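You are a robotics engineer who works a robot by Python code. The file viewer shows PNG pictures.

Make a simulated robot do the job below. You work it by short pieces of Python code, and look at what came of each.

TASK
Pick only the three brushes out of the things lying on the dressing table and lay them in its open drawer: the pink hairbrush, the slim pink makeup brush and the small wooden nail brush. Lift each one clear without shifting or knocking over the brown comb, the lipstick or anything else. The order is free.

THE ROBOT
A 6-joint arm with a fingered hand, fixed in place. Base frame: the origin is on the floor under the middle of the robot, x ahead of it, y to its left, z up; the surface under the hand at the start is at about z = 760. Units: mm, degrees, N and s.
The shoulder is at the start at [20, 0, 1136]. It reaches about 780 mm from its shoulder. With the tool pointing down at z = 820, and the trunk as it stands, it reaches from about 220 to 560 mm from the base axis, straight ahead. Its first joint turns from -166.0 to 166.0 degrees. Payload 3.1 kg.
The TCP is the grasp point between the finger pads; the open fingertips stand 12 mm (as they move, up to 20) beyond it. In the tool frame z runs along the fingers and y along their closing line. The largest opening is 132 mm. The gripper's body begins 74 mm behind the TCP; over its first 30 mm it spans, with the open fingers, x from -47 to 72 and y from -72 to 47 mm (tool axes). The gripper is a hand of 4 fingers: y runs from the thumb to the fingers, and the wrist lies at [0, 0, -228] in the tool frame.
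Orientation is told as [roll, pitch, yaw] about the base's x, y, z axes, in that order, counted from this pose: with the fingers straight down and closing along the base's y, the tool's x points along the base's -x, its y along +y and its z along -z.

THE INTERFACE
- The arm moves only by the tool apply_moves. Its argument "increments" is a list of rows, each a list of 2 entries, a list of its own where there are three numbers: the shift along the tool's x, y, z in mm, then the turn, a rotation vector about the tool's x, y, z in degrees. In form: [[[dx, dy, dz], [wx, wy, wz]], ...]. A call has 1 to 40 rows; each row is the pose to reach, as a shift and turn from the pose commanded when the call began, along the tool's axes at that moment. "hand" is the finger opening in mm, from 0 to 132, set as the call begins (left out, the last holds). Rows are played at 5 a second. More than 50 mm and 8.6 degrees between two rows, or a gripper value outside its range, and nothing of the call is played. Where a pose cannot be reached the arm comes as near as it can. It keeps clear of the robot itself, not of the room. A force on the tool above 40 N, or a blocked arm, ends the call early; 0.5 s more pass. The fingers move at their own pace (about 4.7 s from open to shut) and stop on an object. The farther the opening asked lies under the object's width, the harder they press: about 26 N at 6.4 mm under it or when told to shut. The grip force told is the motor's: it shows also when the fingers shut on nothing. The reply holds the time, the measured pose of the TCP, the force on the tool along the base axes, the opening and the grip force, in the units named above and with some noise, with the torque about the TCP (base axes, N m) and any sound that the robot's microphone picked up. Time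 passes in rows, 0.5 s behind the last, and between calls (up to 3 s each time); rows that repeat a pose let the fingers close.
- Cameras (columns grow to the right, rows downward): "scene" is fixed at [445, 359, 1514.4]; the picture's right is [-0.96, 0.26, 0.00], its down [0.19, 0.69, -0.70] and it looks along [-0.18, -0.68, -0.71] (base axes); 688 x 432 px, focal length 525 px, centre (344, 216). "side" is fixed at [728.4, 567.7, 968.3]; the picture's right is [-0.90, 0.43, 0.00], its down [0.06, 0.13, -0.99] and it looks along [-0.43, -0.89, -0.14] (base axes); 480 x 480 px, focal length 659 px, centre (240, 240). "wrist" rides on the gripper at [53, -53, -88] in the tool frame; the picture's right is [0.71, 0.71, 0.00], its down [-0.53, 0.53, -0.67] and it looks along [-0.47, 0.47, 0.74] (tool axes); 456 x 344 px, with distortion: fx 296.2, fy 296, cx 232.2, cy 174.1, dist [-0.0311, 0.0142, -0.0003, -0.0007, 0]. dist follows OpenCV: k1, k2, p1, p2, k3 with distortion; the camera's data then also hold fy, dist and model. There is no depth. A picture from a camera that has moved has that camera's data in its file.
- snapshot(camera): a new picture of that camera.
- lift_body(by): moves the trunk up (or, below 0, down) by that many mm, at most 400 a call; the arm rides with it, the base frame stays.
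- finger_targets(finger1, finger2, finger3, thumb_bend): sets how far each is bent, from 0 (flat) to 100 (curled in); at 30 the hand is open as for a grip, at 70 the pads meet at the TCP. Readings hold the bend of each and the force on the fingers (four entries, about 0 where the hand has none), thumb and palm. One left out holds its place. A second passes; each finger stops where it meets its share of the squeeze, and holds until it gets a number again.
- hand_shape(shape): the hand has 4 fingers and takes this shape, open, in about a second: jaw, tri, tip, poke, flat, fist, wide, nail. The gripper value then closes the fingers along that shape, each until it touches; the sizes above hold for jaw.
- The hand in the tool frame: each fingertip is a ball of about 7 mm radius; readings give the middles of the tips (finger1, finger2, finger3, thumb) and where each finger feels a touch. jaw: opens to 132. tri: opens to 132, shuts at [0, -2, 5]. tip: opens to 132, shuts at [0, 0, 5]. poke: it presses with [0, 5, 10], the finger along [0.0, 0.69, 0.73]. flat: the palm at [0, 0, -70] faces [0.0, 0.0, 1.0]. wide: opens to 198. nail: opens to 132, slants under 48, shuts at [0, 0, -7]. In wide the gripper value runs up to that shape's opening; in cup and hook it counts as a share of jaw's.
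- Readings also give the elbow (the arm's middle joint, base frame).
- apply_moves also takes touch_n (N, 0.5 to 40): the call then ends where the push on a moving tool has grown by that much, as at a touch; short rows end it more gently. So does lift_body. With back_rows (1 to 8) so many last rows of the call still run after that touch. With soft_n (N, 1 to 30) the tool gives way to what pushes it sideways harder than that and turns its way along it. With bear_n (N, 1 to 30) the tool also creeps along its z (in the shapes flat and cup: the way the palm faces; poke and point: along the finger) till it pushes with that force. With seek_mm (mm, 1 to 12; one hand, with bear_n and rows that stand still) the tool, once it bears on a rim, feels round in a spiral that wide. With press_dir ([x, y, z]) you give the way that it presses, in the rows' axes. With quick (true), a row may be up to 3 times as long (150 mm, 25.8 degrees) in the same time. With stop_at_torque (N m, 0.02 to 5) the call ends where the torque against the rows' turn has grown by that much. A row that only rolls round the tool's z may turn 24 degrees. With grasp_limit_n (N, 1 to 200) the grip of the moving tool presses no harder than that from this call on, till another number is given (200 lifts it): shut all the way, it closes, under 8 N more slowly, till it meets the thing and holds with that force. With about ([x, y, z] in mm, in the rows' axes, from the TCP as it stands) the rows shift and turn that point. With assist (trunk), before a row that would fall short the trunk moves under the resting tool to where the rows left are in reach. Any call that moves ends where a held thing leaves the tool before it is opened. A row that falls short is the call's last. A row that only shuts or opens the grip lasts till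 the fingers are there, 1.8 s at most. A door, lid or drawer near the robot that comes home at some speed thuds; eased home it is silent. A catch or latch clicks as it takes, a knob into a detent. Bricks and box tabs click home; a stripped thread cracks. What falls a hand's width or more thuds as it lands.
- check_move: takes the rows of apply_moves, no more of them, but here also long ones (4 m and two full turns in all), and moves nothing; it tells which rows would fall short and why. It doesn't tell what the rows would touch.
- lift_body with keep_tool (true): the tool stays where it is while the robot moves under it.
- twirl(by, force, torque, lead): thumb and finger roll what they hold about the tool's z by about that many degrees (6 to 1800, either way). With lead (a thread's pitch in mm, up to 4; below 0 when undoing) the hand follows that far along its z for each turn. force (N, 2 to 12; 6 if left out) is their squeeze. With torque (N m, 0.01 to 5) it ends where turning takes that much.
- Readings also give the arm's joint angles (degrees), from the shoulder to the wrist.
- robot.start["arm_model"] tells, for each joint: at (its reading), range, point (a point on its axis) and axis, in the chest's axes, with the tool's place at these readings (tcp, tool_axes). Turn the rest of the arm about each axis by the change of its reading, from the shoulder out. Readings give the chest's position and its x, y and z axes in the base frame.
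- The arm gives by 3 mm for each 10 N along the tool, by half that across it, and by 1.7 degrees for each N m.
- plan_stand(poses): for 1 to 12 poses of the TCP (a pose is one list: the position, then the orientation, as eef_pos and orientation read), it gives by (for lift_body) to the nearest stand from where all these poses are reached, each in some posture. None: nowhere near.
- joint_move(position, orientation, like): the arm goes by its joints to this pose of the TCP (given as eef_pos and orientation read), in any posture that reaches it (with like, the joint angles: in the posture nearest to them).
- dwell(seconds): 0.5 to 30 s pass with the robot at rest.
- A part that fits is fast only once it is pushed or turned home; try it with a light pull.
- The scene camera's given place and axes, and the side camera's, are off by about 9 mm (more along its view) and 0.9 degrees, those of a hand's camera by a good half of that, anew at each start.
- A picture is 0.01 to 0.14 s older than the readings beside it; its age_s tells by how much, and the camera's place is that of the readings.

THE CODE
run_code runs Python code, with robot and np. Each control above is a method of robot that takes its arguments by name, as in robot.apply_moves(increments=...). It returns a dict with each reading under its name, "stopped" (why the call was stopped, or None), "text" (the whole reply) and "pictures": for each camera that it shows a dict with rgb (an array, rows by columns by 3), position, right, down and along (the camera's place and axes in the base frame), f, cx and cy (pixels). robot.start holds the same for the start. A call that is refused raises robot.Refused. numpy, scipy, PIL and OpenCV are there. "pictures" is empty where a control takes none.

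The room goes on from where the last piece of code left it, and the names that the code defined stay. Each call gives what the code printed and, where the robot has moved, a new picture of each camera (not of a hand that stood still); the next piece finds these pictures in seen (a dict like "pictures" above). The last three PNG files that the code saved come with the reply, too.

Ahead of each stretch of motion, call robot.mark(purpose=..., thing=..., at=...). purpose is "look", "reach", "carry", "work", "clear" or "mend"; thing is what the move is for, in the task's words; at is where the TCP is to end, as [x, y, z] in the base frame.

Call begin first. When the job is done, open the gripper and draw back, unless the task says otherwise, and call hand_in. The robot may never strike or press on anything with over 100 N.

Request:
begin()

```text
The code runs in /workdir/runs/start0.
t: 0.0
eef_pos: [81.0, -311.1, 1057.0]
orientation: [0.0, -0.1, 0.1]
force: [-0.6, 0.9, -0.2]
moment: [0.02, -0.01, -0.01]
opening: 131.9
finger_force: 0.0
shape: jaw
bend: [30.0, 30.0, 30.0, 30.0]
finger forces: [0.0, 0.0, 0.0, 0.1, 0.0, 0.0]
fingertips: [[71.8, -0.2, 5.1], [-0.4, 72.0, 5.3], [-72.4, -0.6, 5.3], [-0.6, -72.6, 4.6]]
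joint angles: [79.1, 8.1, 0.0, 114.6, 0.0, 57.3, -169.0]
elbow: [32.6, -70.4, 1403.7]
trunk travel left (down, up): [-261.0, 125.0]
chest position: [0.6, 0.6, 1135.0]
chest axes: [[1.0, -0.0004, -0.0002], [0.0004, 1.0, 0.0], [0.0002, 0.0, 1.0]]
at 0 s; pictures: scene, wrist, side
```

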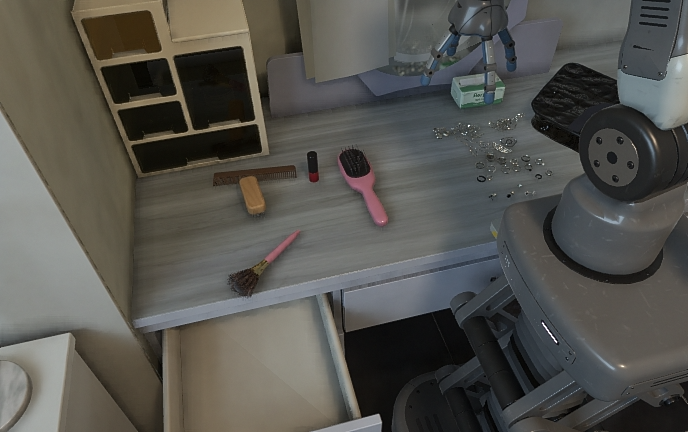

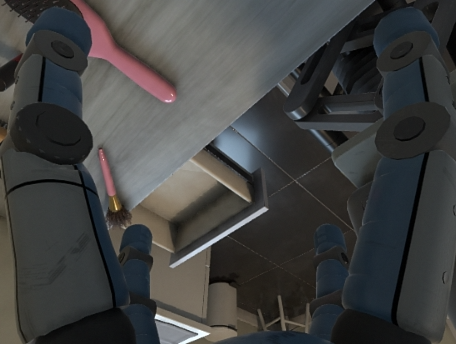

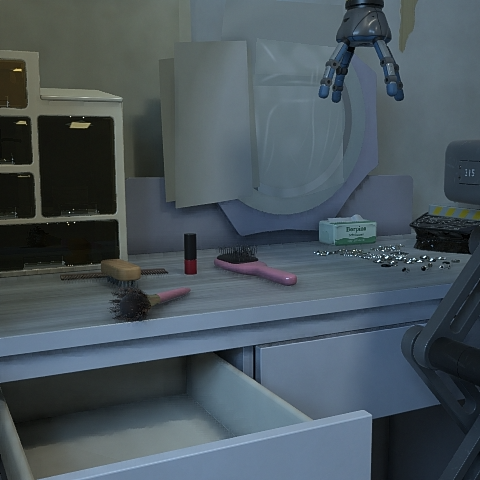

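```python
from PIL import Image
import cv2, json
print(robot.start.keys())
for k,v in robot.start.items():
    if k not in('pictures','text'): print(k,v)
P0=robot.start['pictures']
for c,p in P0.items():
    print(c,{k:(v if k!='rgb' else v.shape) for k,v in p.items()})
def crop(p,box,s,name,grid=None):
    im=Image.fromarray(np.asarray(p['rgb'] if isinstance(p,dict) else p).astype(np.uint8)).crop(box)
    im=im.resize((im.width*s,im.height*s),Image.BICUBIC)
    if grid:
        from PIL import ImageDraw
        d=ImageDraw.Draw(im)
        for x in range((box[0]//grid+1)*grid,box[2],grid):
            X=(x-box[0]+.5)*s; d.line([(X,0),(X,8)],fill=(255,255,0)); d.text((X+2,8),str(x),fill=(255,255,0))
            for y in range((box[1]//grid+1)*grid,box[3],grid):
                Y=(y-box[1]+.5)*s; d.ellipse([X-1,Y-1,X+1,Y+1],fill=(0,255,255))
        for y in range((box[1]//grid+1)*grid,box[3],grid):
            Y=(y-box[1]+.5)*s; d.line([(0,Y),(8,Y)],fill=(255,255,0)); d.text((10,Y-5),str(y),fill=(255,255,0))
    im.save(name)
crop(P0['scene'],(195,130,405,310),5,'a.png',20)
crop(P0['side'],(50,210,320,340),5,'b.png',20)
crop(P0['wrist'],(0,0,300,290),4,'c.png',20)
```

```text
dict_keys(['stopped', 'text', 't', 'eef_pos', 'orientation', 'force', 'moment', 'opening', 'finger_force', 'shape', 'bend', 'finger forces', 'fingertips', 'joint angles', 'elbow', 'trunk travel left (down, up)', 'chest position', 'chest axes', 'pictures', 'arm_model'])
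stopped None
t 0.0
eef_pos [81.0, -311.1, 1057.0]
orientation [0.0, -0.1, 0.1]
force [-0.6, 0.9, -0.2]
moment [0.02, -0.01, -0.01]
opening 131.9
finger_force 0.0
shape jaw
bend [30.0, 30.0, 30.0, 30.0]
finger forces [0.0, 0.0, 0.0, 0.1, 0.0, 0.0]
fingertips [[71.8, -0.2, 5.1], [-0.4, 72.0, 5.3], [-72.4, -0.6, 5.3], [-0.6, -72.6, 4.6]]
joint angles [79.1, 8.1, 0.0, 114.6, 0.0, 57.3, -169.0]
elbow [32.6, -70.4, 1403.7]
trunk travel left (down, up) [-261.0, 125.0]
chest position [0.6, 0.6, 1135.0]
chest axes [[1.0, -0.0004, -0.0002], [0.0004, 1.0, 0.0], [0.0002, 0.0, 1.0]]
arm_model {'at': [79.06, 8.06, 0.0, 114.6, 0.0, 57.34, -169.04], 'range': [[-164.0, 164.0], [-84.0, 118.0], [0.0, 0.0], [2.0, 147.0], [-164.0, 164.0], [-115.0, 115.0], [-172.0, 172.0]], 'point': [[19.8, 0.0, -150.4], [19.7, 0.0, 0.7], [21.9, -11.4, 82.3], [33.3, -70.5, 268.0], [50.6, -159.8, 249.6], [79.9, -311.8, 150.4], [80.0, -311.8, 80.4]], 'axis': [[0.0002, 0.0, -1.0], [0.9818, 0.1897, 0.0002], [0.0, 0.0, 0.0], [0.9818, 0.1897, 0.0002], [0.1599, -0.8266, -0.5396], [0.9818, 0.1898, 0.0002], [0.0002, 0.0, -1.0]], 'slides': [False, False, False, False, False, False, False], 'tcp': [80.0, -311.8, -77.5], 'tool_axes': [[-1.0, 0.0004, -0.0002], [0.0004, 1.0, 0.0], [0.0002, 0.0, -1.0]]}
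scene {'position': array([ 445. ,  359. , 1514.4]), 'right': array([-0.9646,  0.2638,  0.    ]), 'down': array([ 0.1881,  0.688 , -0.7009]), 'along': array([-0.1849, -0.6761, -0.7132]), 'f': 525.0, 'cx': 344.0, 'cy': 216.0, 'age_s': 0.113, 'rgb': (432, 688, 3)}
wrist {'position': array([  26.3, -364.9, 1145.3]), 'right': array([-7.059e-01,  7.083e-01,  4.000e-04]), 'down': array([0.5271, 0.5249, 0.6683]), 'along': array([ 0.4731,  0.472 , -0.7439]), 'f': 296.2, 'cx': 232.2, 'cy': 174.1, 'fy': 296.0, 'dist': array([-0.0311,  0.0142, -0.0003, -0.0007,  0.    ]), 'model': 'radial', 'age_s': 0.024, 'rgb': (344, 456, 3)}
side {'position': array([728.4, 567.7, 968.3]), 'right': array([-0.9021,  0.4315,  0.    ]), 'down': array([ 0.0602,  0.1259, -0.9902]), 'along': array([-0.4273, -0.8933, -0.1396]), 'f': 659.4, 'cx': 240.0, 'cy': 240.0, 'age_s': 0.064, 'rgb': (480, 480, 3)}
at 0 s; pictures: a.png, b.png, c.png
```

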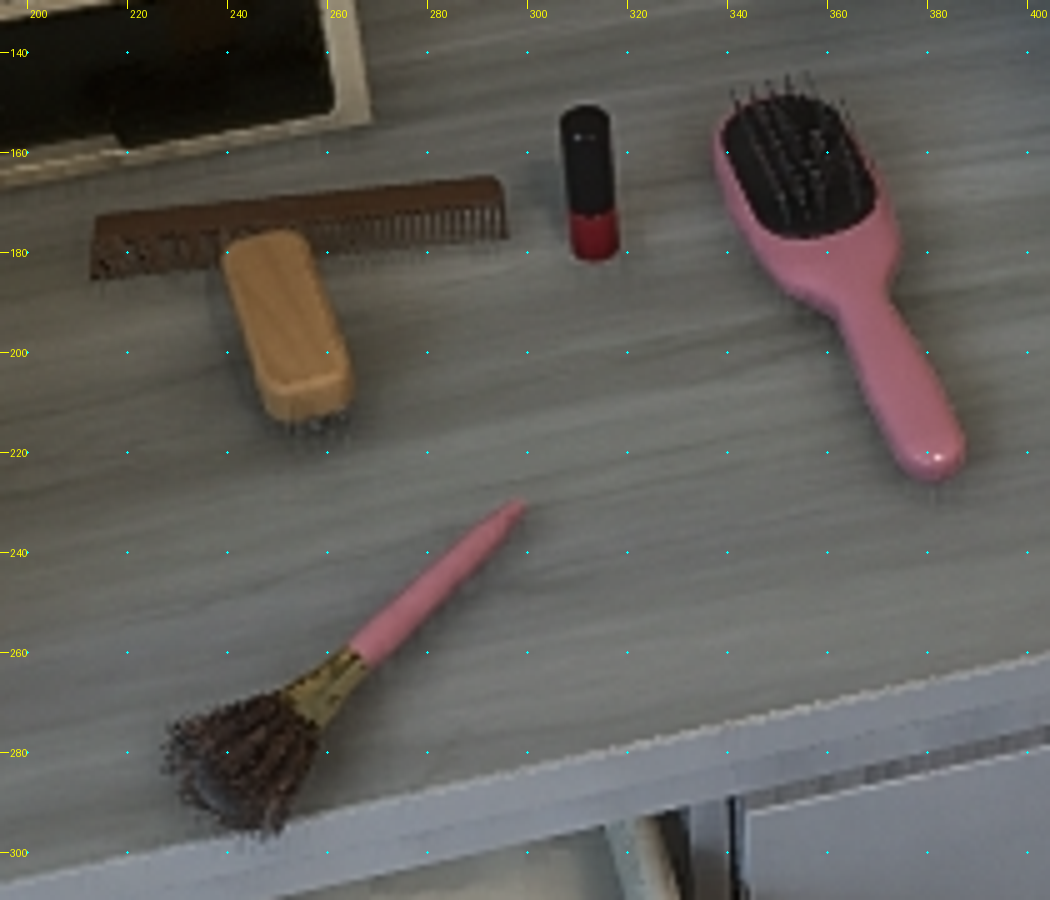

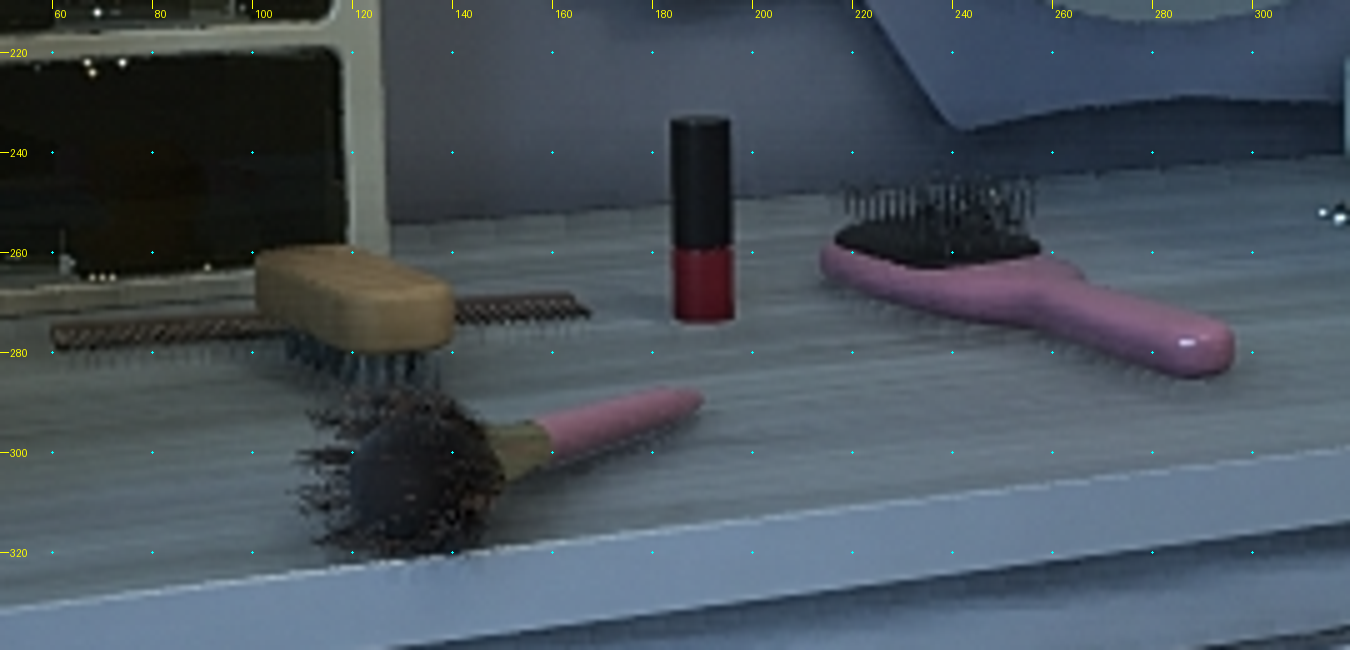

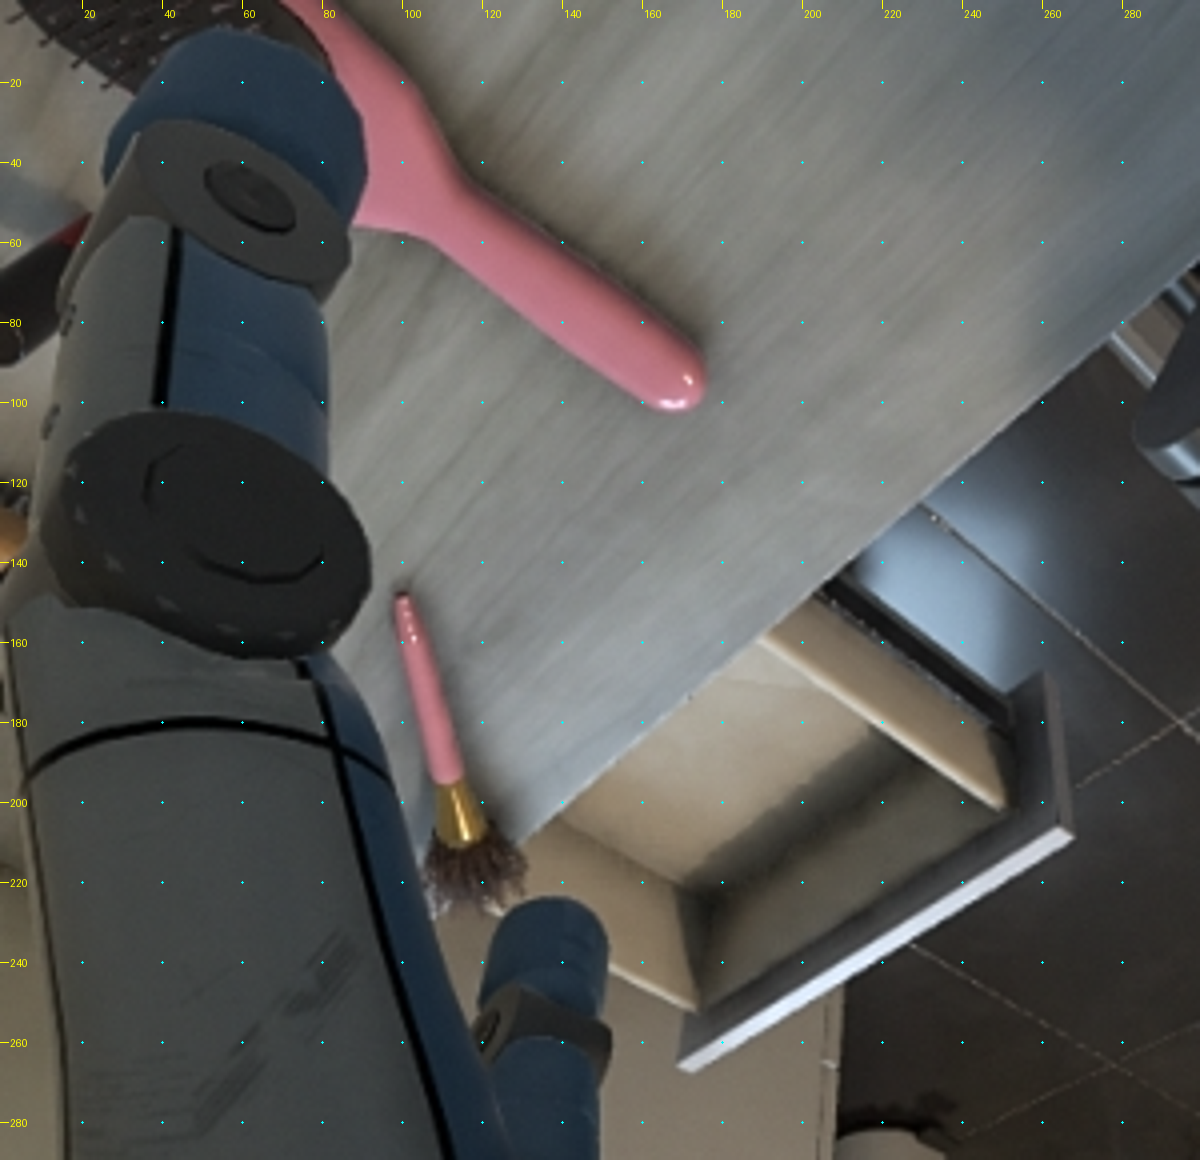

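```python
def ray(p,uv):
    u,v=uv
    if 'dist' in p:
        K=np.array([[p['f'],0,p['cx']],[0,p['fy'],p['cy']],[0,0,1]])
        x,y=cv2.undistortPoints(np.array([[[u,v]]],float),K,np.array(p['dist']))[0,0]
    else: x=(u-p['cx'])/p['f']; y=(v-p['cy'])/p['f']
    d=x*np.array(p['right'])+y*np.array(p['down'])+np.array(p['along'])
    return np.array(p['position'],float),d/np.linalg.norm(d)
def onz(p,uv,z):
    o,d=ray(p,uv); return o+d*(z-o[2])/d[2]
def proj(p,X):
    X=np.array(X,float)-p['position']
    x,y,z=X@p['right'],X@p['down'],X@p['along']
    x=x/z;y=y/z
    if 'dist' in p:
        k1,k2,p1,p2,k3=p['dist']; r=x*x+y*y; s=1+k1*r+k2*r*r+k3*r**3
        x,y=x*s+2*p1*x*y+p2*(r+2*x*x), y*s+p1*(r+2*y*y)+2*p2*x*y
    return np.array([p['f']*x+p['cx'],p.get('fy',p['f'])*y+p['cy']]).T
def tri(obs):
    A=np.zeros((3,3));b=np.zeros(3)
    rs=[ray(p,uv) for p,uv in obs]
    for o,d in rs:
        M=np.eye(3)-np.outer(d,d);A+=M;b+=M@o
    X=np.linalg.solve(A,b)
    return X.round(1),[round(float(np.linalg.norm(np.cross(X-o,d))),1) for o,d in rs]
def avg(cam,n=6):
    ps=[robot.snapshot(camera=cam)['pictures'][cam] for i in range(n)]
    p=dict(ps[-1]); p['rgb']=np.mean([q['rgb'].astype(float) for q in ps],0)
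    for k in('position','right','down','along'): p[k]=np.mean([q[k] for q in ps],0)
    return p
S0,D0,W0=avg('scene'),avg('side'),avg('wrist')
print(W0['position'])
print('hb end',tri([(S0,(382,222)),(D0,(290,279)),(W0,(172,98))]))
print('mk end',tri([(S0,(299,230.5)),(D0,(189,289.5)),(W0,(100,148))]))
print('mk fer',tri([(S0,(266.5,261)),(D0,(158.5,298)),(W0,(112,194.5))]))
print('lip top',tri([(S0,(311.5,154)),(D0,(189.5,233.5))]))
g=lambda p: 255*(np.asarray(p['rgb'])/255.)**0.7
crop(g(S0),(120,270,410,432),4,'a.png',20)
crop(g(D0),(0,320,400,480),3,'b.png',20)
crop(g(S0),(400,0,540,125),6,'c.png',20)
```

```text
[  26.3 -364.9 1145.3]
hb end (array([ 211.2, -295.6,  778.5]), [22.5, 20.8, 9.7])
mk end (array([ 367.1, -322.8,  769.6]), [21.2, 20.1, 9.3])
mk fer (array([ 438. , -258. ,  777.3]), [19.1, 18.5, 9.4])
lip top (array([ 293.8, -513.9,  812. ]), [15.7, 15.7])
at 0 s; pictures: a.png, b.png, c.png
```

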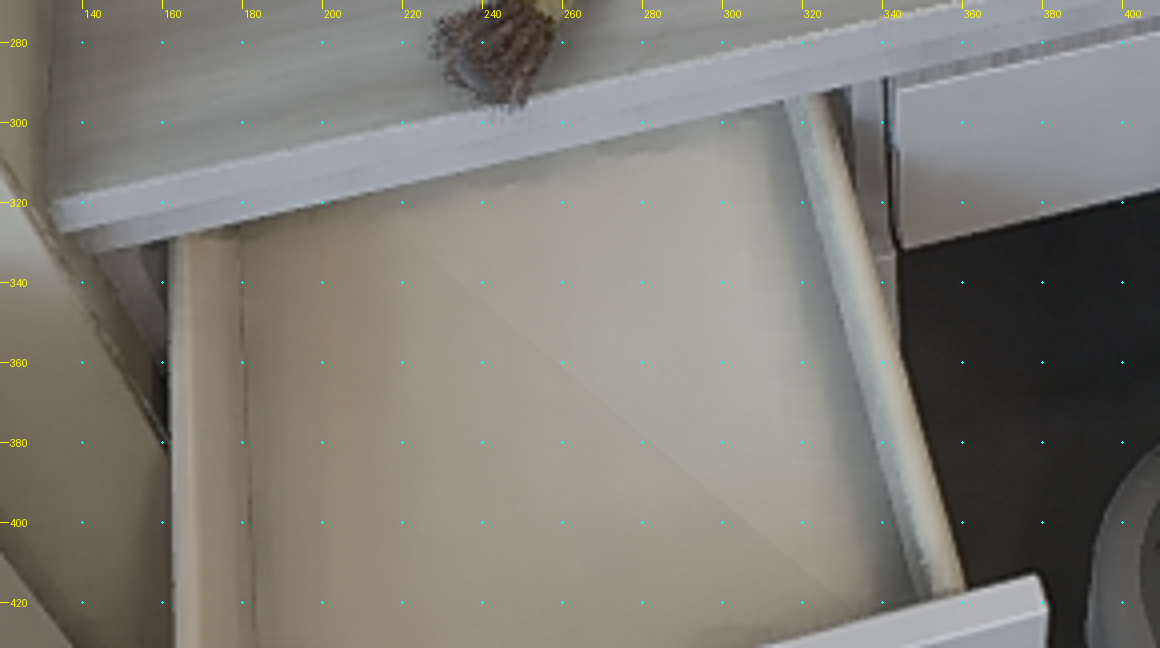

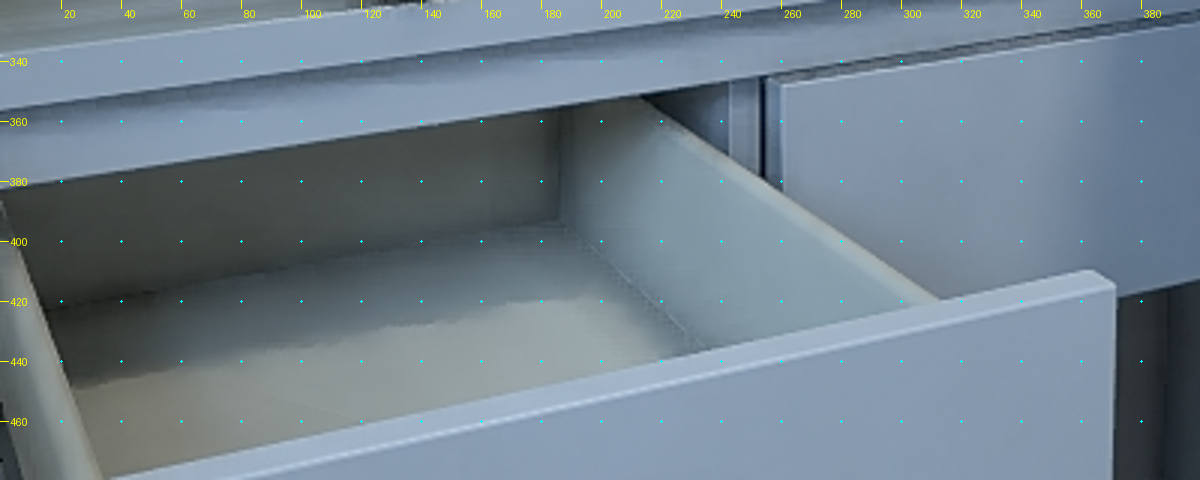

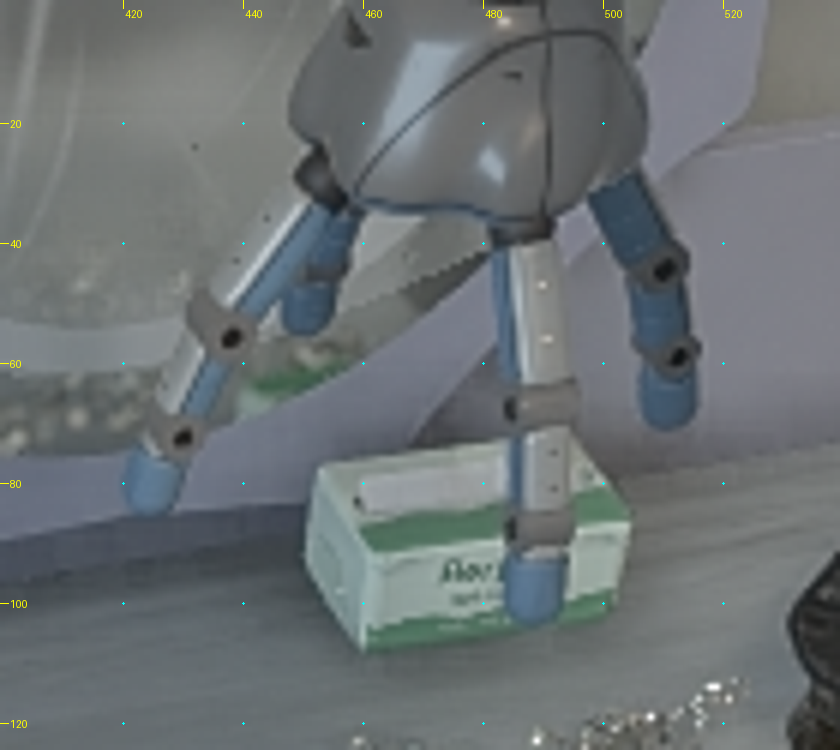

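```python
from scipy.spatial.transform import Rotation as Rot
R0=np.diag([-1.,1,-1])
def Rof(o): return Rot.from_euler('xyz',o,degrees=True).as_matrix()@R0
def oof(R): return Rot.from_matrix(R@R0.T).as_euler('xyz',degrees=True)
st=robot.start
tips0=np.array(st['eef_pos'])+np.array(st['fingertips'])@Rof(st['orientation']).T
print(tips0)
print(proj(S0,tips0));print(proj(D0,tips0));print(proj(W0,tips0))
crop(g(D0),(300,0,420,115),8,'a.png',10)
crop(g(W0),(0,0,456,344),3,'b.png',20)
crop(g(D0),(300,195,480,285),6,'c.png',20)
```

```text
[[   9.20946894 -311.42529855 1051.77469319]
 [  81.28358537 -239.09939539 1051.7007062 ]
 [ 153.41007688 -311.57362136 1051.82636985]
 [  81.73473751 -383.69882822 1052.4010542 ]]
[[491.99816609  82.91353741]
 [470.44052639 114.09329308]
 [409.44982435  95.60777111]
 [434.2342414   66.76473667]]
[[404.3585168   95.65286552]
 [397.64691303  90.72548014]
 [330.09329892  92.51597069]
 [342.25800136  96.8223314 ]]
[[400.16042251  27.82574869]
 [327.72126072 235.76789115]
 [133.12405122 235.9968332 ]
 [ 54.53388039  29.5910478 ]]
at 0 s; pictures: a.png, b.png, c.png
```

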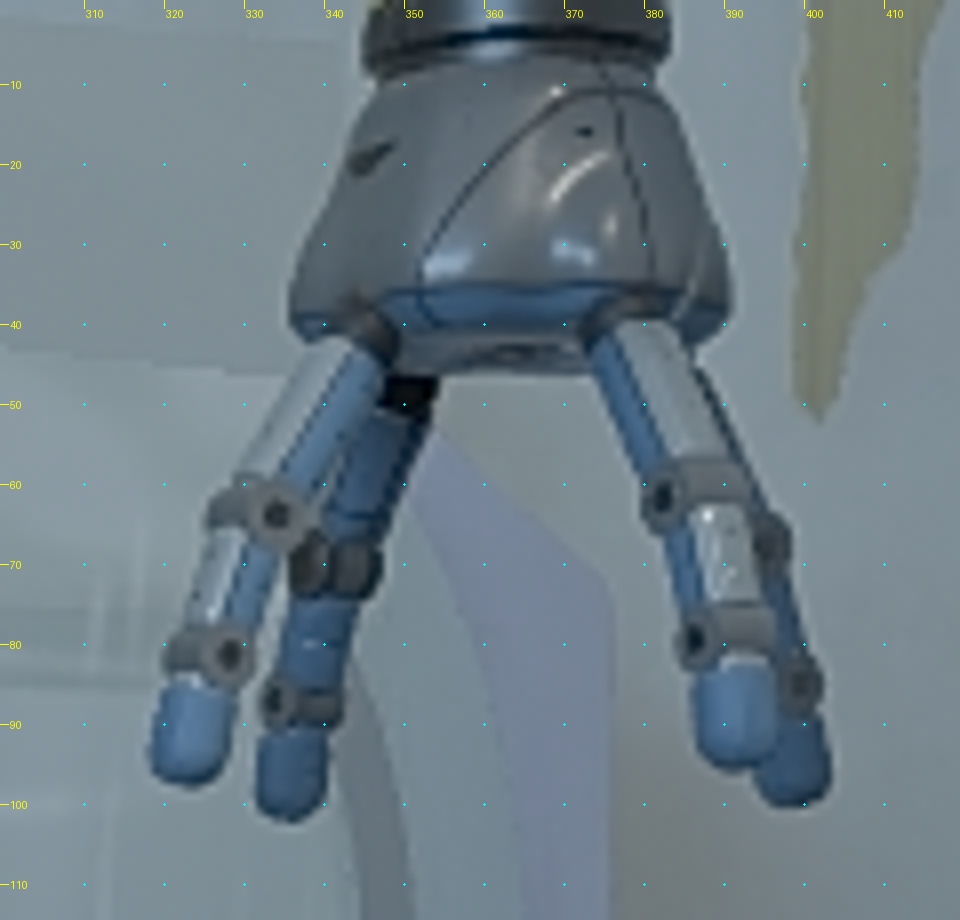

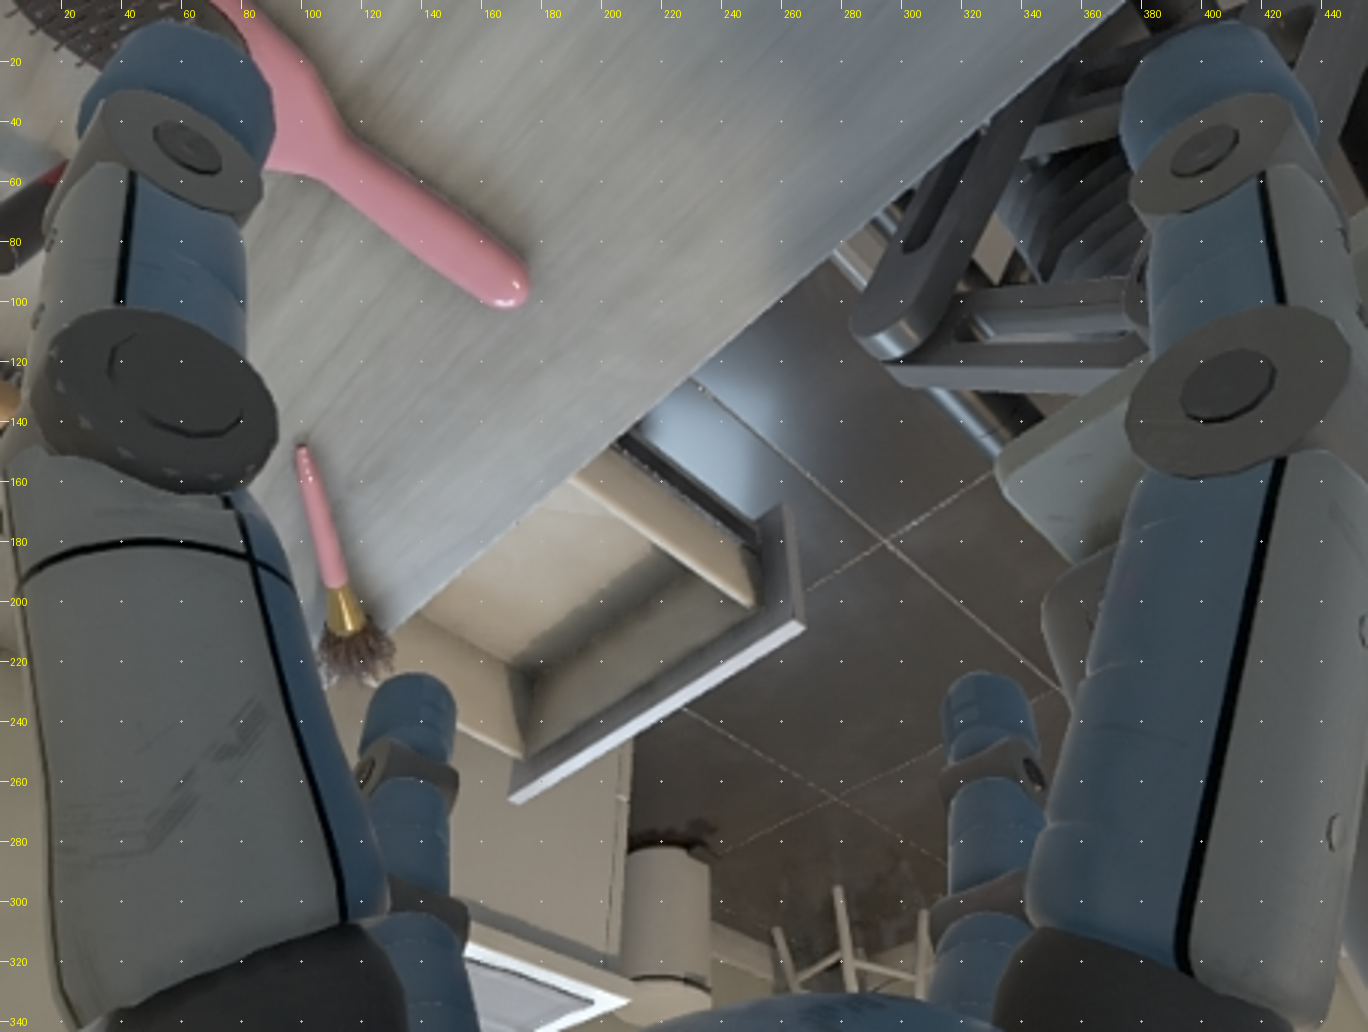

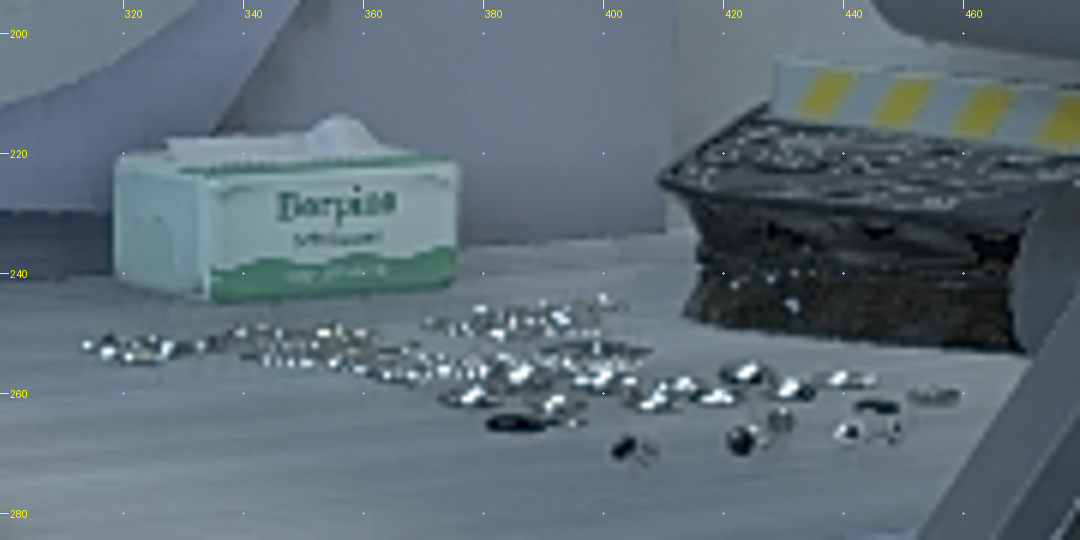

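```python
from scipy.optimize import least_squares
def corr(p,c):
    # c: shift (cam axes), rotation (cam axes, deg)
    A=np.array([p['right'],p['down'],p['along']]).T
    q=dict(p); q['position']=np.array(p['position'])+A@c[:3]
    B=A@Rot.from_rotvec(c[3:],degrees=True).as_matrix()
    q['right'],q['down'],q['along']=B.T
    return q
VIEWS={'S0':(S0,0),'D0':(D0,1),'W0':(W0,2)}
KNOWN=[]
for v,uvs,sg in [('S0',[(510.7,66.5),(488.7,99),(424.8,80.8),(450.7,51)],[.7]*4),('D0',[(398.7,95.8),(391.3,90.8),(323,92.8),(335.9,97.8)],[.7]*4),('W0',[(402,32),(328.5,238),(137,238.5),(58,32)],[4,1.5,1.5,4])]:
    for X,uv,s in zip(tips0,uvs,sg): KNOWN.append((v,X,uv,s))
PTS={'hb':({'S0':(381.3,220),'D0':(289,278.7),'W0':(167,93.5)},None),
'mkend':({'S0':(298.6,230.5),'D0':(189,289.5),'W0':(100,148.5)},None),
'mkfer':({'S0':(266.5,261),'D0':(157.5,298),'W0':(111.5,194.5)},None),
'dfo':({'S0':(381.3,421),'D0':(371.3,414.8),'W0':(267.8,208.7)},None),
'dfi':({'S0':(378.3,413),'D0':(363,409.5),'W0':(264.5,205.7)},None),
'cd':({'S0':(344,292.3),'D0':(260.3,347.8)},None),
'tb1':({'S0':(460.5,108),'D0':(335,245)},0),
'tb2':({'S0':(504.5,85),'D0':(375.5,221.5)},None),
'c1':({'S0':(212.7,185.3),'D0':(60.5,279.3)},1),
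'c2':({'S0':(296,177),'D0':(168,272.5)},1),
'liptop':({'S0':(311.5,153.5),'D0':(189.7,233.7)},None),
'lipbot':({'S0':(313.7,178.5),'D0':(190.3,273)},0),
}
EDGE=[('S0',(133,320.3)),('S0',(300,283)),('S0',(400,261)),('D0',(0,337.5)),('D0',(160,318.3)),('D0',(300,301.3)),('W0',(140,201.5)),('W0',(220,132.3)),('W0',(370,2))]
def BA(verbose=True):
    names=list(PTS)
    X0=[tri([(VIEWS[v][0],uv) for v,uv in PTS[n][0].items()])[0] for n in names]
    def f(x):
        C=x[:18].reshape(3,6); zt,ye,sl=x[18:21]; X=x[21:].reshape(-1,3)
        V={v:corr(p,C[i]) for v,(p,i) in VIEWS.items()}
        r=[(C/np.array([[6,6,9,.7,.7,.7]]*2+[[3,3,4,.4,.4,.4]])).ravel(),[(zt-ZT[0])/ZT[1],sl/.05]]
        for v,Xk,uv,s in KNOWN: r.append((proj(V[v],Xk)-uv)/s)
        for n,Xk in zip(names,X):
            for v,uv in PTS[n][0].items(): r.append((proj(V[v],Xk)-uv)/(.8 if v[0]!='W' or v=='W0' else 1.5))
            if PTS[n][1] is not None: r.append([(Xk[2]-zt-PTS[n][1])/1.])
        for v,uv in EDGE:
            a=proj(V[v],[100,ye-200*sl,zt]);b=proj(V[v],[500,ye+200*sl,zt])
            o,d=ray(V[v],uv); n_=np.cross(d,[1,sl,0]); n_/=np.linalg.norm(n_)
            r.append([n_@(np.array([300,ye,zt])-o)/1.5])
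        return np.concatenate(r)
    s=least_squares(f,np.concatenate([np.zeros(18),[760,-200,0],np.ravel(X0)]))
    if verbose:
        print('cost',s.cost,len(s.fun),np.abs(s.fun).max());print(s.x[:18].reshape(3,6).round(2),s.x[18:21])
        for n,X in zip(names,s.x[21:].reshape(-1,3)): print(n,X.round(1))
    return s.x[:18].reshape(3,6)
ZT=[760,4]
np.set_printoptions(suppress=True,precision=2)
C=BA()
S,D,W=corr(S0,C[0]),corr(D0,C[1]),corr(W0,C[2])
```

```text
cost 10.522293960111126 115 2.2128566920248525
[[-1.26  4.64 11.3  -0.98 -1.55  0.21]
 [ 1.05 -2.54  6.87  0.    0.49  0.27]
 [-1.22 -1.15 -0.64 -0.    0.07  0.09]] [ 760.52 -197.39    0.  ]
hb [ 221.8 -296.2  769.9]
mkend [ 378.5 -315.   765. ]
mkfer [ 449.  -250.4  773.7]
dfo [325.5  47.3 700.6]
dfi [325.8  34.1 701.2]
cd [ 321.9 -199.6  701.5]
tb1 [ -73.2 -605.3  760.7]
tb2 [-177.2 -603.1  806.7]
c1 [ 527.8 -491.5  761.7]
c2 [ 355.1 -469.   761.6]
liptop [ 319.8 -457.   826.8]
lipbot [ 320.2 -455.5  760.4]
at 0 s; pictures: none, as the robot has not moved
```

```python
from PIL import ImageDraw
def ortho(p,xr,yr,z,s,name,grid=20,gam=.7):
    # picture: right = -x, down = +y
    xs=np.arange(xr[1],xr[0],-1/s); ys=np.arange(yr[0],yr[1],1/s)
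    XX,YY=np.meshgrid(xs,ys); Pn=np.stack([XX.ravel(),YY.ravel(),np.full(XX.size,z)],1)
    uv=proj(p,Pn).astype(np.float32)
    im=cv2.remap((255*(np.asarray(p['rgb'])/255.)**gam).astype(np.uint8),uv[:,0].reshape(XX.shape),uv[:,1].reshape(XX.shape),cv2.INTER_CUBIC)
    im=Image.fromarray(im);d=ImageDraw.Draw(im)
    for x in range(int(xr[0]//grid+1)*grid,int(xr[1]),grid):
        X=(xr[1]-x)*s; d.text((X-8,2),str(x),fill=(255,255,0))
        for y in range(int(yr[0]//grid+1)*grid,int(yr[1]),grid):
            Y=(y-yr[0])*s; d.ellipse([X-1,Y-1,X+1,Y+1],fill=(0,255,255)); d.text((2,Y-5),str(y),fill=(255,255,0))
    im.save(name)
ortho(S,(160,580),(-560,-170),775,2.5,'a.png')
crop(g(S0),(225,165,280,225),14,'b.png',5)
crop(g(D0),(90,250,200,330),10,'c.png',5)
print('drawer top L', onz(S,(166,330),690),onz(S,(168,430),690),'R',onz(S,(318,295),690),onz(S,(353,418),690))
print('R rail front',tri([(W,(250,201.5)),(S,(358,417))]))
for z in (680,690,700):
    print(z,'side R',onz(D,(310,420),z),onz(D,(215,353),z),'W',onz(W,(250,201.5),z),onz(W,(190,158),z),'S',onz(S,(358,417),z),onz(S,(323,294),z))
    print('  L', onz(W,(173,251.5),z),onz(S,(165,400),z),onz(D,(33,478),z))
for z in (600,610,620,630):
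    print(z,'floor: side backR',onz(D,(186.5,394),z),onz(D,(233,435),z),'back',onz(D,(17,422.5),z),'S left',onz(S,(179.5,335),z),onz(S,(182.5,420),z),'W frontL',onz(W,(170,221),z))
print('table left corner',onz(S,(133,320.3),760),onz(S,(136,178),760),'org',onz(S,(269,154),760))
```

```text
drawer top L [ 646.8  -211.93  690.  ] [647.46 -28.32 690.  ] R [ 368.11 -214.12  690.  ] [365.18  27.31 690.  ]
R rail front (array([355.8,  21.8, 675.4]), [0.2, 0.2])
680 side R [362.08 -10.02 680.  ] [ 358.75 -268.25  680.  ] W [352.71  17.99 680.  ] [ 350.34 -162.09  680.  ] S [356.13  23.78 680.  ] [ 357.51 -220.85  680.  ]
  L [640.91  16.02 680.  ] [653.6  -84.46 680.  ] [648.49 -12.93 680.  ]
690 side R [374.57   9.7  690.  ] [ 371.36 -239.62  690.  ] W [345.69   9.72 690.  ] [ 343.37 -166.48  690.  ] S [357.21  27.8  690.  ] [ 358.57 -213.87  690.  ]
  L [627.7    7.79 690.  ] [651.06 -79.13 690.  ] [651.11   6.9  690.  ]
700 side R [387.07  29.43 700.  ] [ 383.97 -210.98  700.  ] W [338.67   1.44 700.  ] [ 336.4  -170.88  700.  ] S [358.29  31.81 700.  ] [ 359.63 -206.88  700.  ]
  L [614.48  -0.44 700.  ] [648.53 -73.8  700.  ] [653.73  26.72 700.  ]
600 floor: side backR [ 377.92 -333.07  600.  ] [ 376.7  -172.02  600.  ] back [ 622.65 -338.76  600.  ] S left [ 643.49 -256.    600.  ] [644.82 -81.96 600.  ] W frontL [627.79 -19.12 600.  ]
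610 floor: side backR [ 387.28 -308.87  610.  ] [ 386.1  -152.18  610.  ] back [ 625.4  -314.41  610.  ] S left [ 641.29 -249.24  610.  ] [642.61 -77.13 610.  ] W frontL [616.75 -25.5  610.  ]
620 floor: side backR [ 396.65 -284.68  620.  ] [ 395.5  -132.34  620.  ] back [ 628.15 -290.07  620.  ] S left [ 639.1  -242.49  620.  ] [640.4 -72.3 620. ] W frontL [605.72 -31.88 620.  ]
630 floor: side backR [ 406.02 -260.49  630.  ] [ 404.9  -112.51  630.  ] back [ 630.9  -265.72  630.  ] S left [ 636.9  -235.73  630.  ] [638.18 -67.47 630.  ] W frontL [594.68 -38.25 630.  ]
table left corner [ 682.39 -196.59  760.  ] [ 683.83 -560.38  760.  ] org [ 398.45 -561.46  760.  ]
at 0 s; pictures: a.png, b.png, c.png
```

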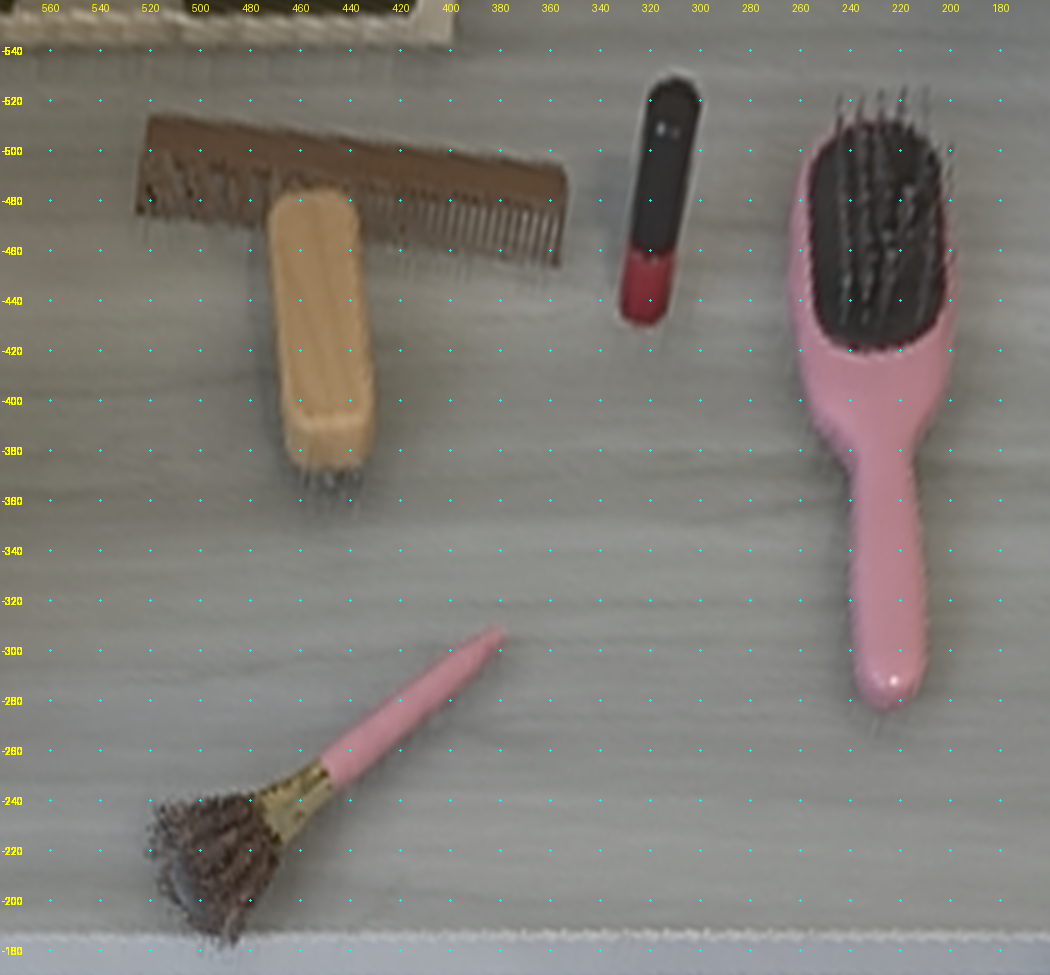

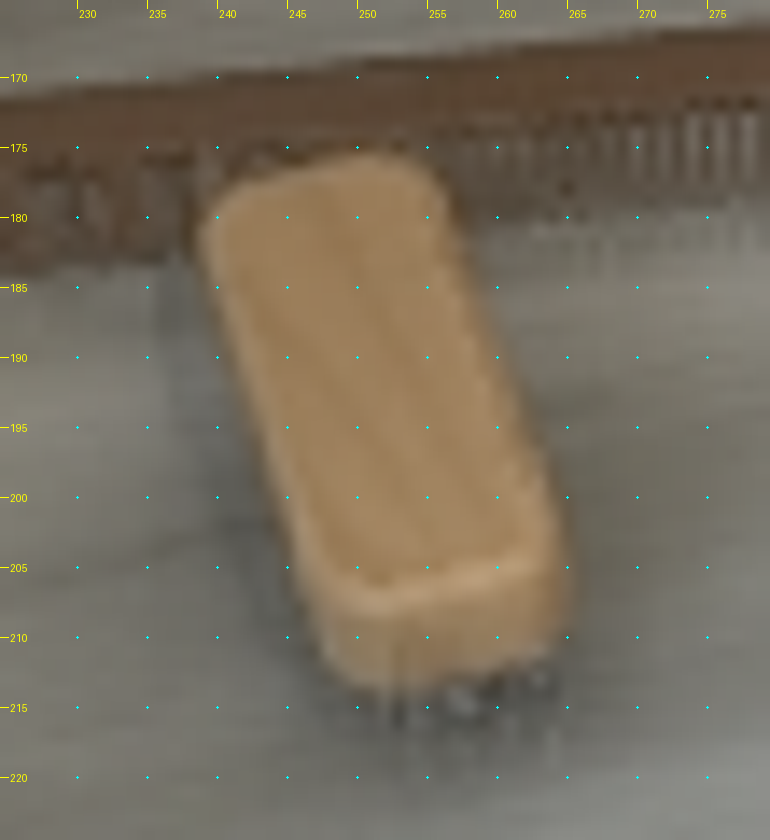

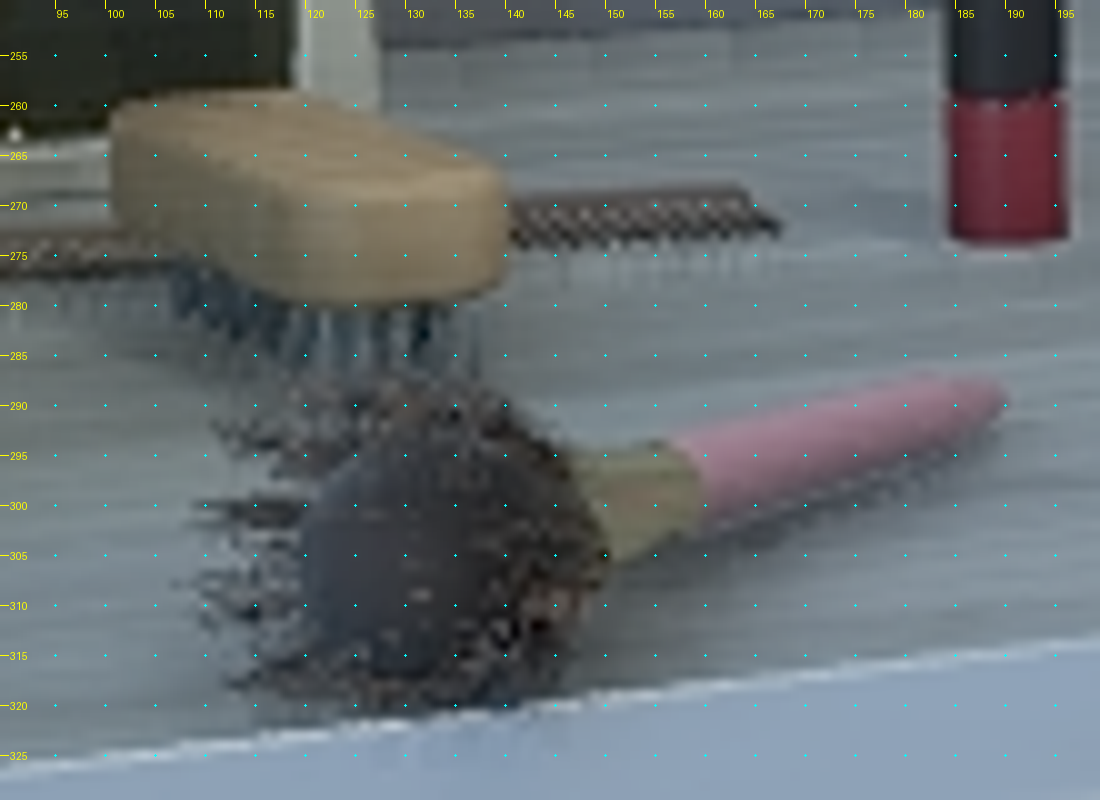

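```python
print('nb front top',tri([(S,(256.5,206)),(D,(131,267.8))]))
print('nb back top',tri([(S,(246.5,176.3)),(D,(109,258.8))]))
print('nb front bottom',tri([(S,(257,213.2)),(D,(131,279.6))]))
print('mk head',tri([(S,(241,282.5)),(D,(133,304.5))]))
print('mk ferrule end',tri([(S,(255,271)),(W,(115.5,209))]))
for z in (580,585,590,595):
    print(z,onz(D,(186.5,394),z),onz(S,(179.5,335),z),onz(W,(170,221),z),onz(W,(175,228),z))
print('wall',onz(S,(133,326),745), 'org top',tri([(S,(249,32)),(D,(124,98))]))
for pos in ([226,-365,770],[452,-420,785],[440,-258,770],[420,-70,605],[500,-80,605],[570,-90,615],[570,-90,830],[452,-420,880]):
    print(pos,[ (y,robot.plan_stand(poses=[pos+[0,0,y]])['text']) for y in (-90,90)])
```

```text
nb front top (array([ 447.2, -373.3,  793.3]), [0.1, 0.1])
nb back top (array([ 455.7, -463. ,  793.8]), [0.5, 0.5])
nb front bottom (array([ 448.7, -370.9,  776.2]), [0.4, 0.4])
mk head (array([ 496.1, -210.6,  778.8]), [2.1, 2.1])
mk ferrule end (array([ 471.2, -227.7,  781.4]), [0.3, 0.3])
580 [ 359.18 -381.45  580.  ] [ 647.89 -269.51  580.  ] [649.87  -6.37 580.  ] [666.32  24.97 580.  ]
585 [ 363.87 -369.35  585.  ] [ 646.79 -266.14  585.  ] [644.35  -9.56 585.  ] [660.66  21.5  585.  ]
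590 [ 368.55 -357.26  590.  ] [ 645.69 -262.76  590.  ] [638.83 -12.75 590.  ] [655.    18.03 590.  ]
595 [ 373.23 -345.16  595.  ] [ 644.59 -259.38  595.  ] [633.31 -15.94 595.  ] [649.33  14.57 595.  ]
wall [ 686.94 -196.14  745.  ] org top (array([ 399.5, -548. , 1052.9]), [0.0, 0.0])
[226, -365, 770] [(-90, 'by: 0.0'), (90, 'by: 0.0')]
[452, -420, 785] [(-90, 'by: None'), (90, 'by: None')]
[440, -258, 770] [(-90, 'by: -100.0'), (90, 'by: -100.0')]
[420, -70, 605] [(-90, 'by: -200.0'), (90, 'by: -200.0')]
[500, -80, 605] [(-90, 'by: -200.0'), (90, 'by: -200.0')]
[570, -90, 615] [(-90, 'by: None'), (90, 'by: None')]
[570, -90, 830] [(-90, 'by: None'), (90, 'by: None')]
[452, -420, 880] [(-90, 'by: None'), (90, 'by: None')]
at 0 s; pictures: scene, wrist, side
```

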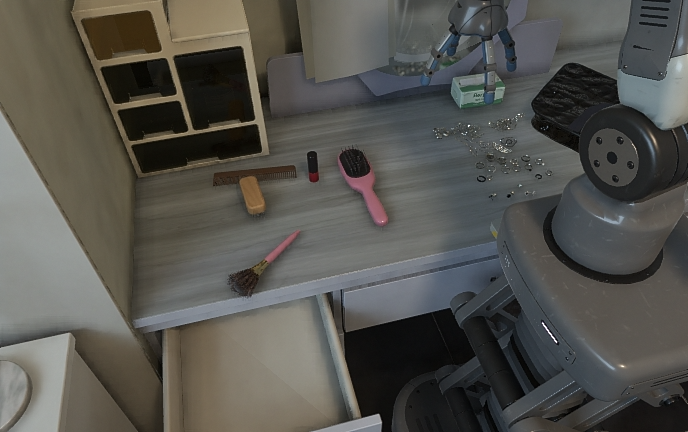

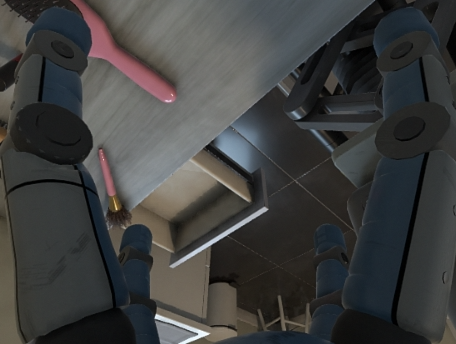

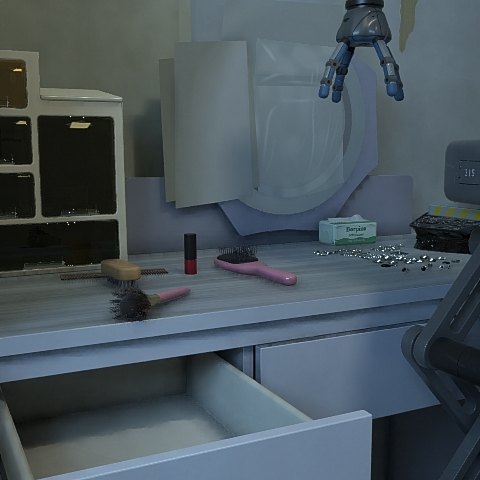

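```python
crop(g(S0),(380,170,688,432),4,'a.png',20)
crop(g(D0),(360,120,480,480),3,'b.png',20)
print('stripe corner',tri([(S,(490.5,225)),(D,(428.5,204))]))
print('knee',tri([(S,(463,305)),(D,(420,345)),(W,(296,105))]))
for X in ([150,-197,760],[150,-197,950],[0,-197,950]): print(X,proj(S,X),proj(D,X),proj(W,X))
```

```text
stripe corner (array([  97.9, -131.7,  891.9]), [0.7, 0.7])
knee (array([ 121.2, -116.5,  700.5]), [0.4, 2.0, 2.4])
[150, -197, 760] [434.92 254.03] [366.47 293.13] [254.42 102.46]
[150, -197, 950] [447.55 176.35] [369.61 160.9 ] [266.01 199.02]
[0, -197, 950] [535.47 159.2 ] [450.57 159.68] [422.04  98.1 ]
at 0 s; pictures: a.png, b.png
```

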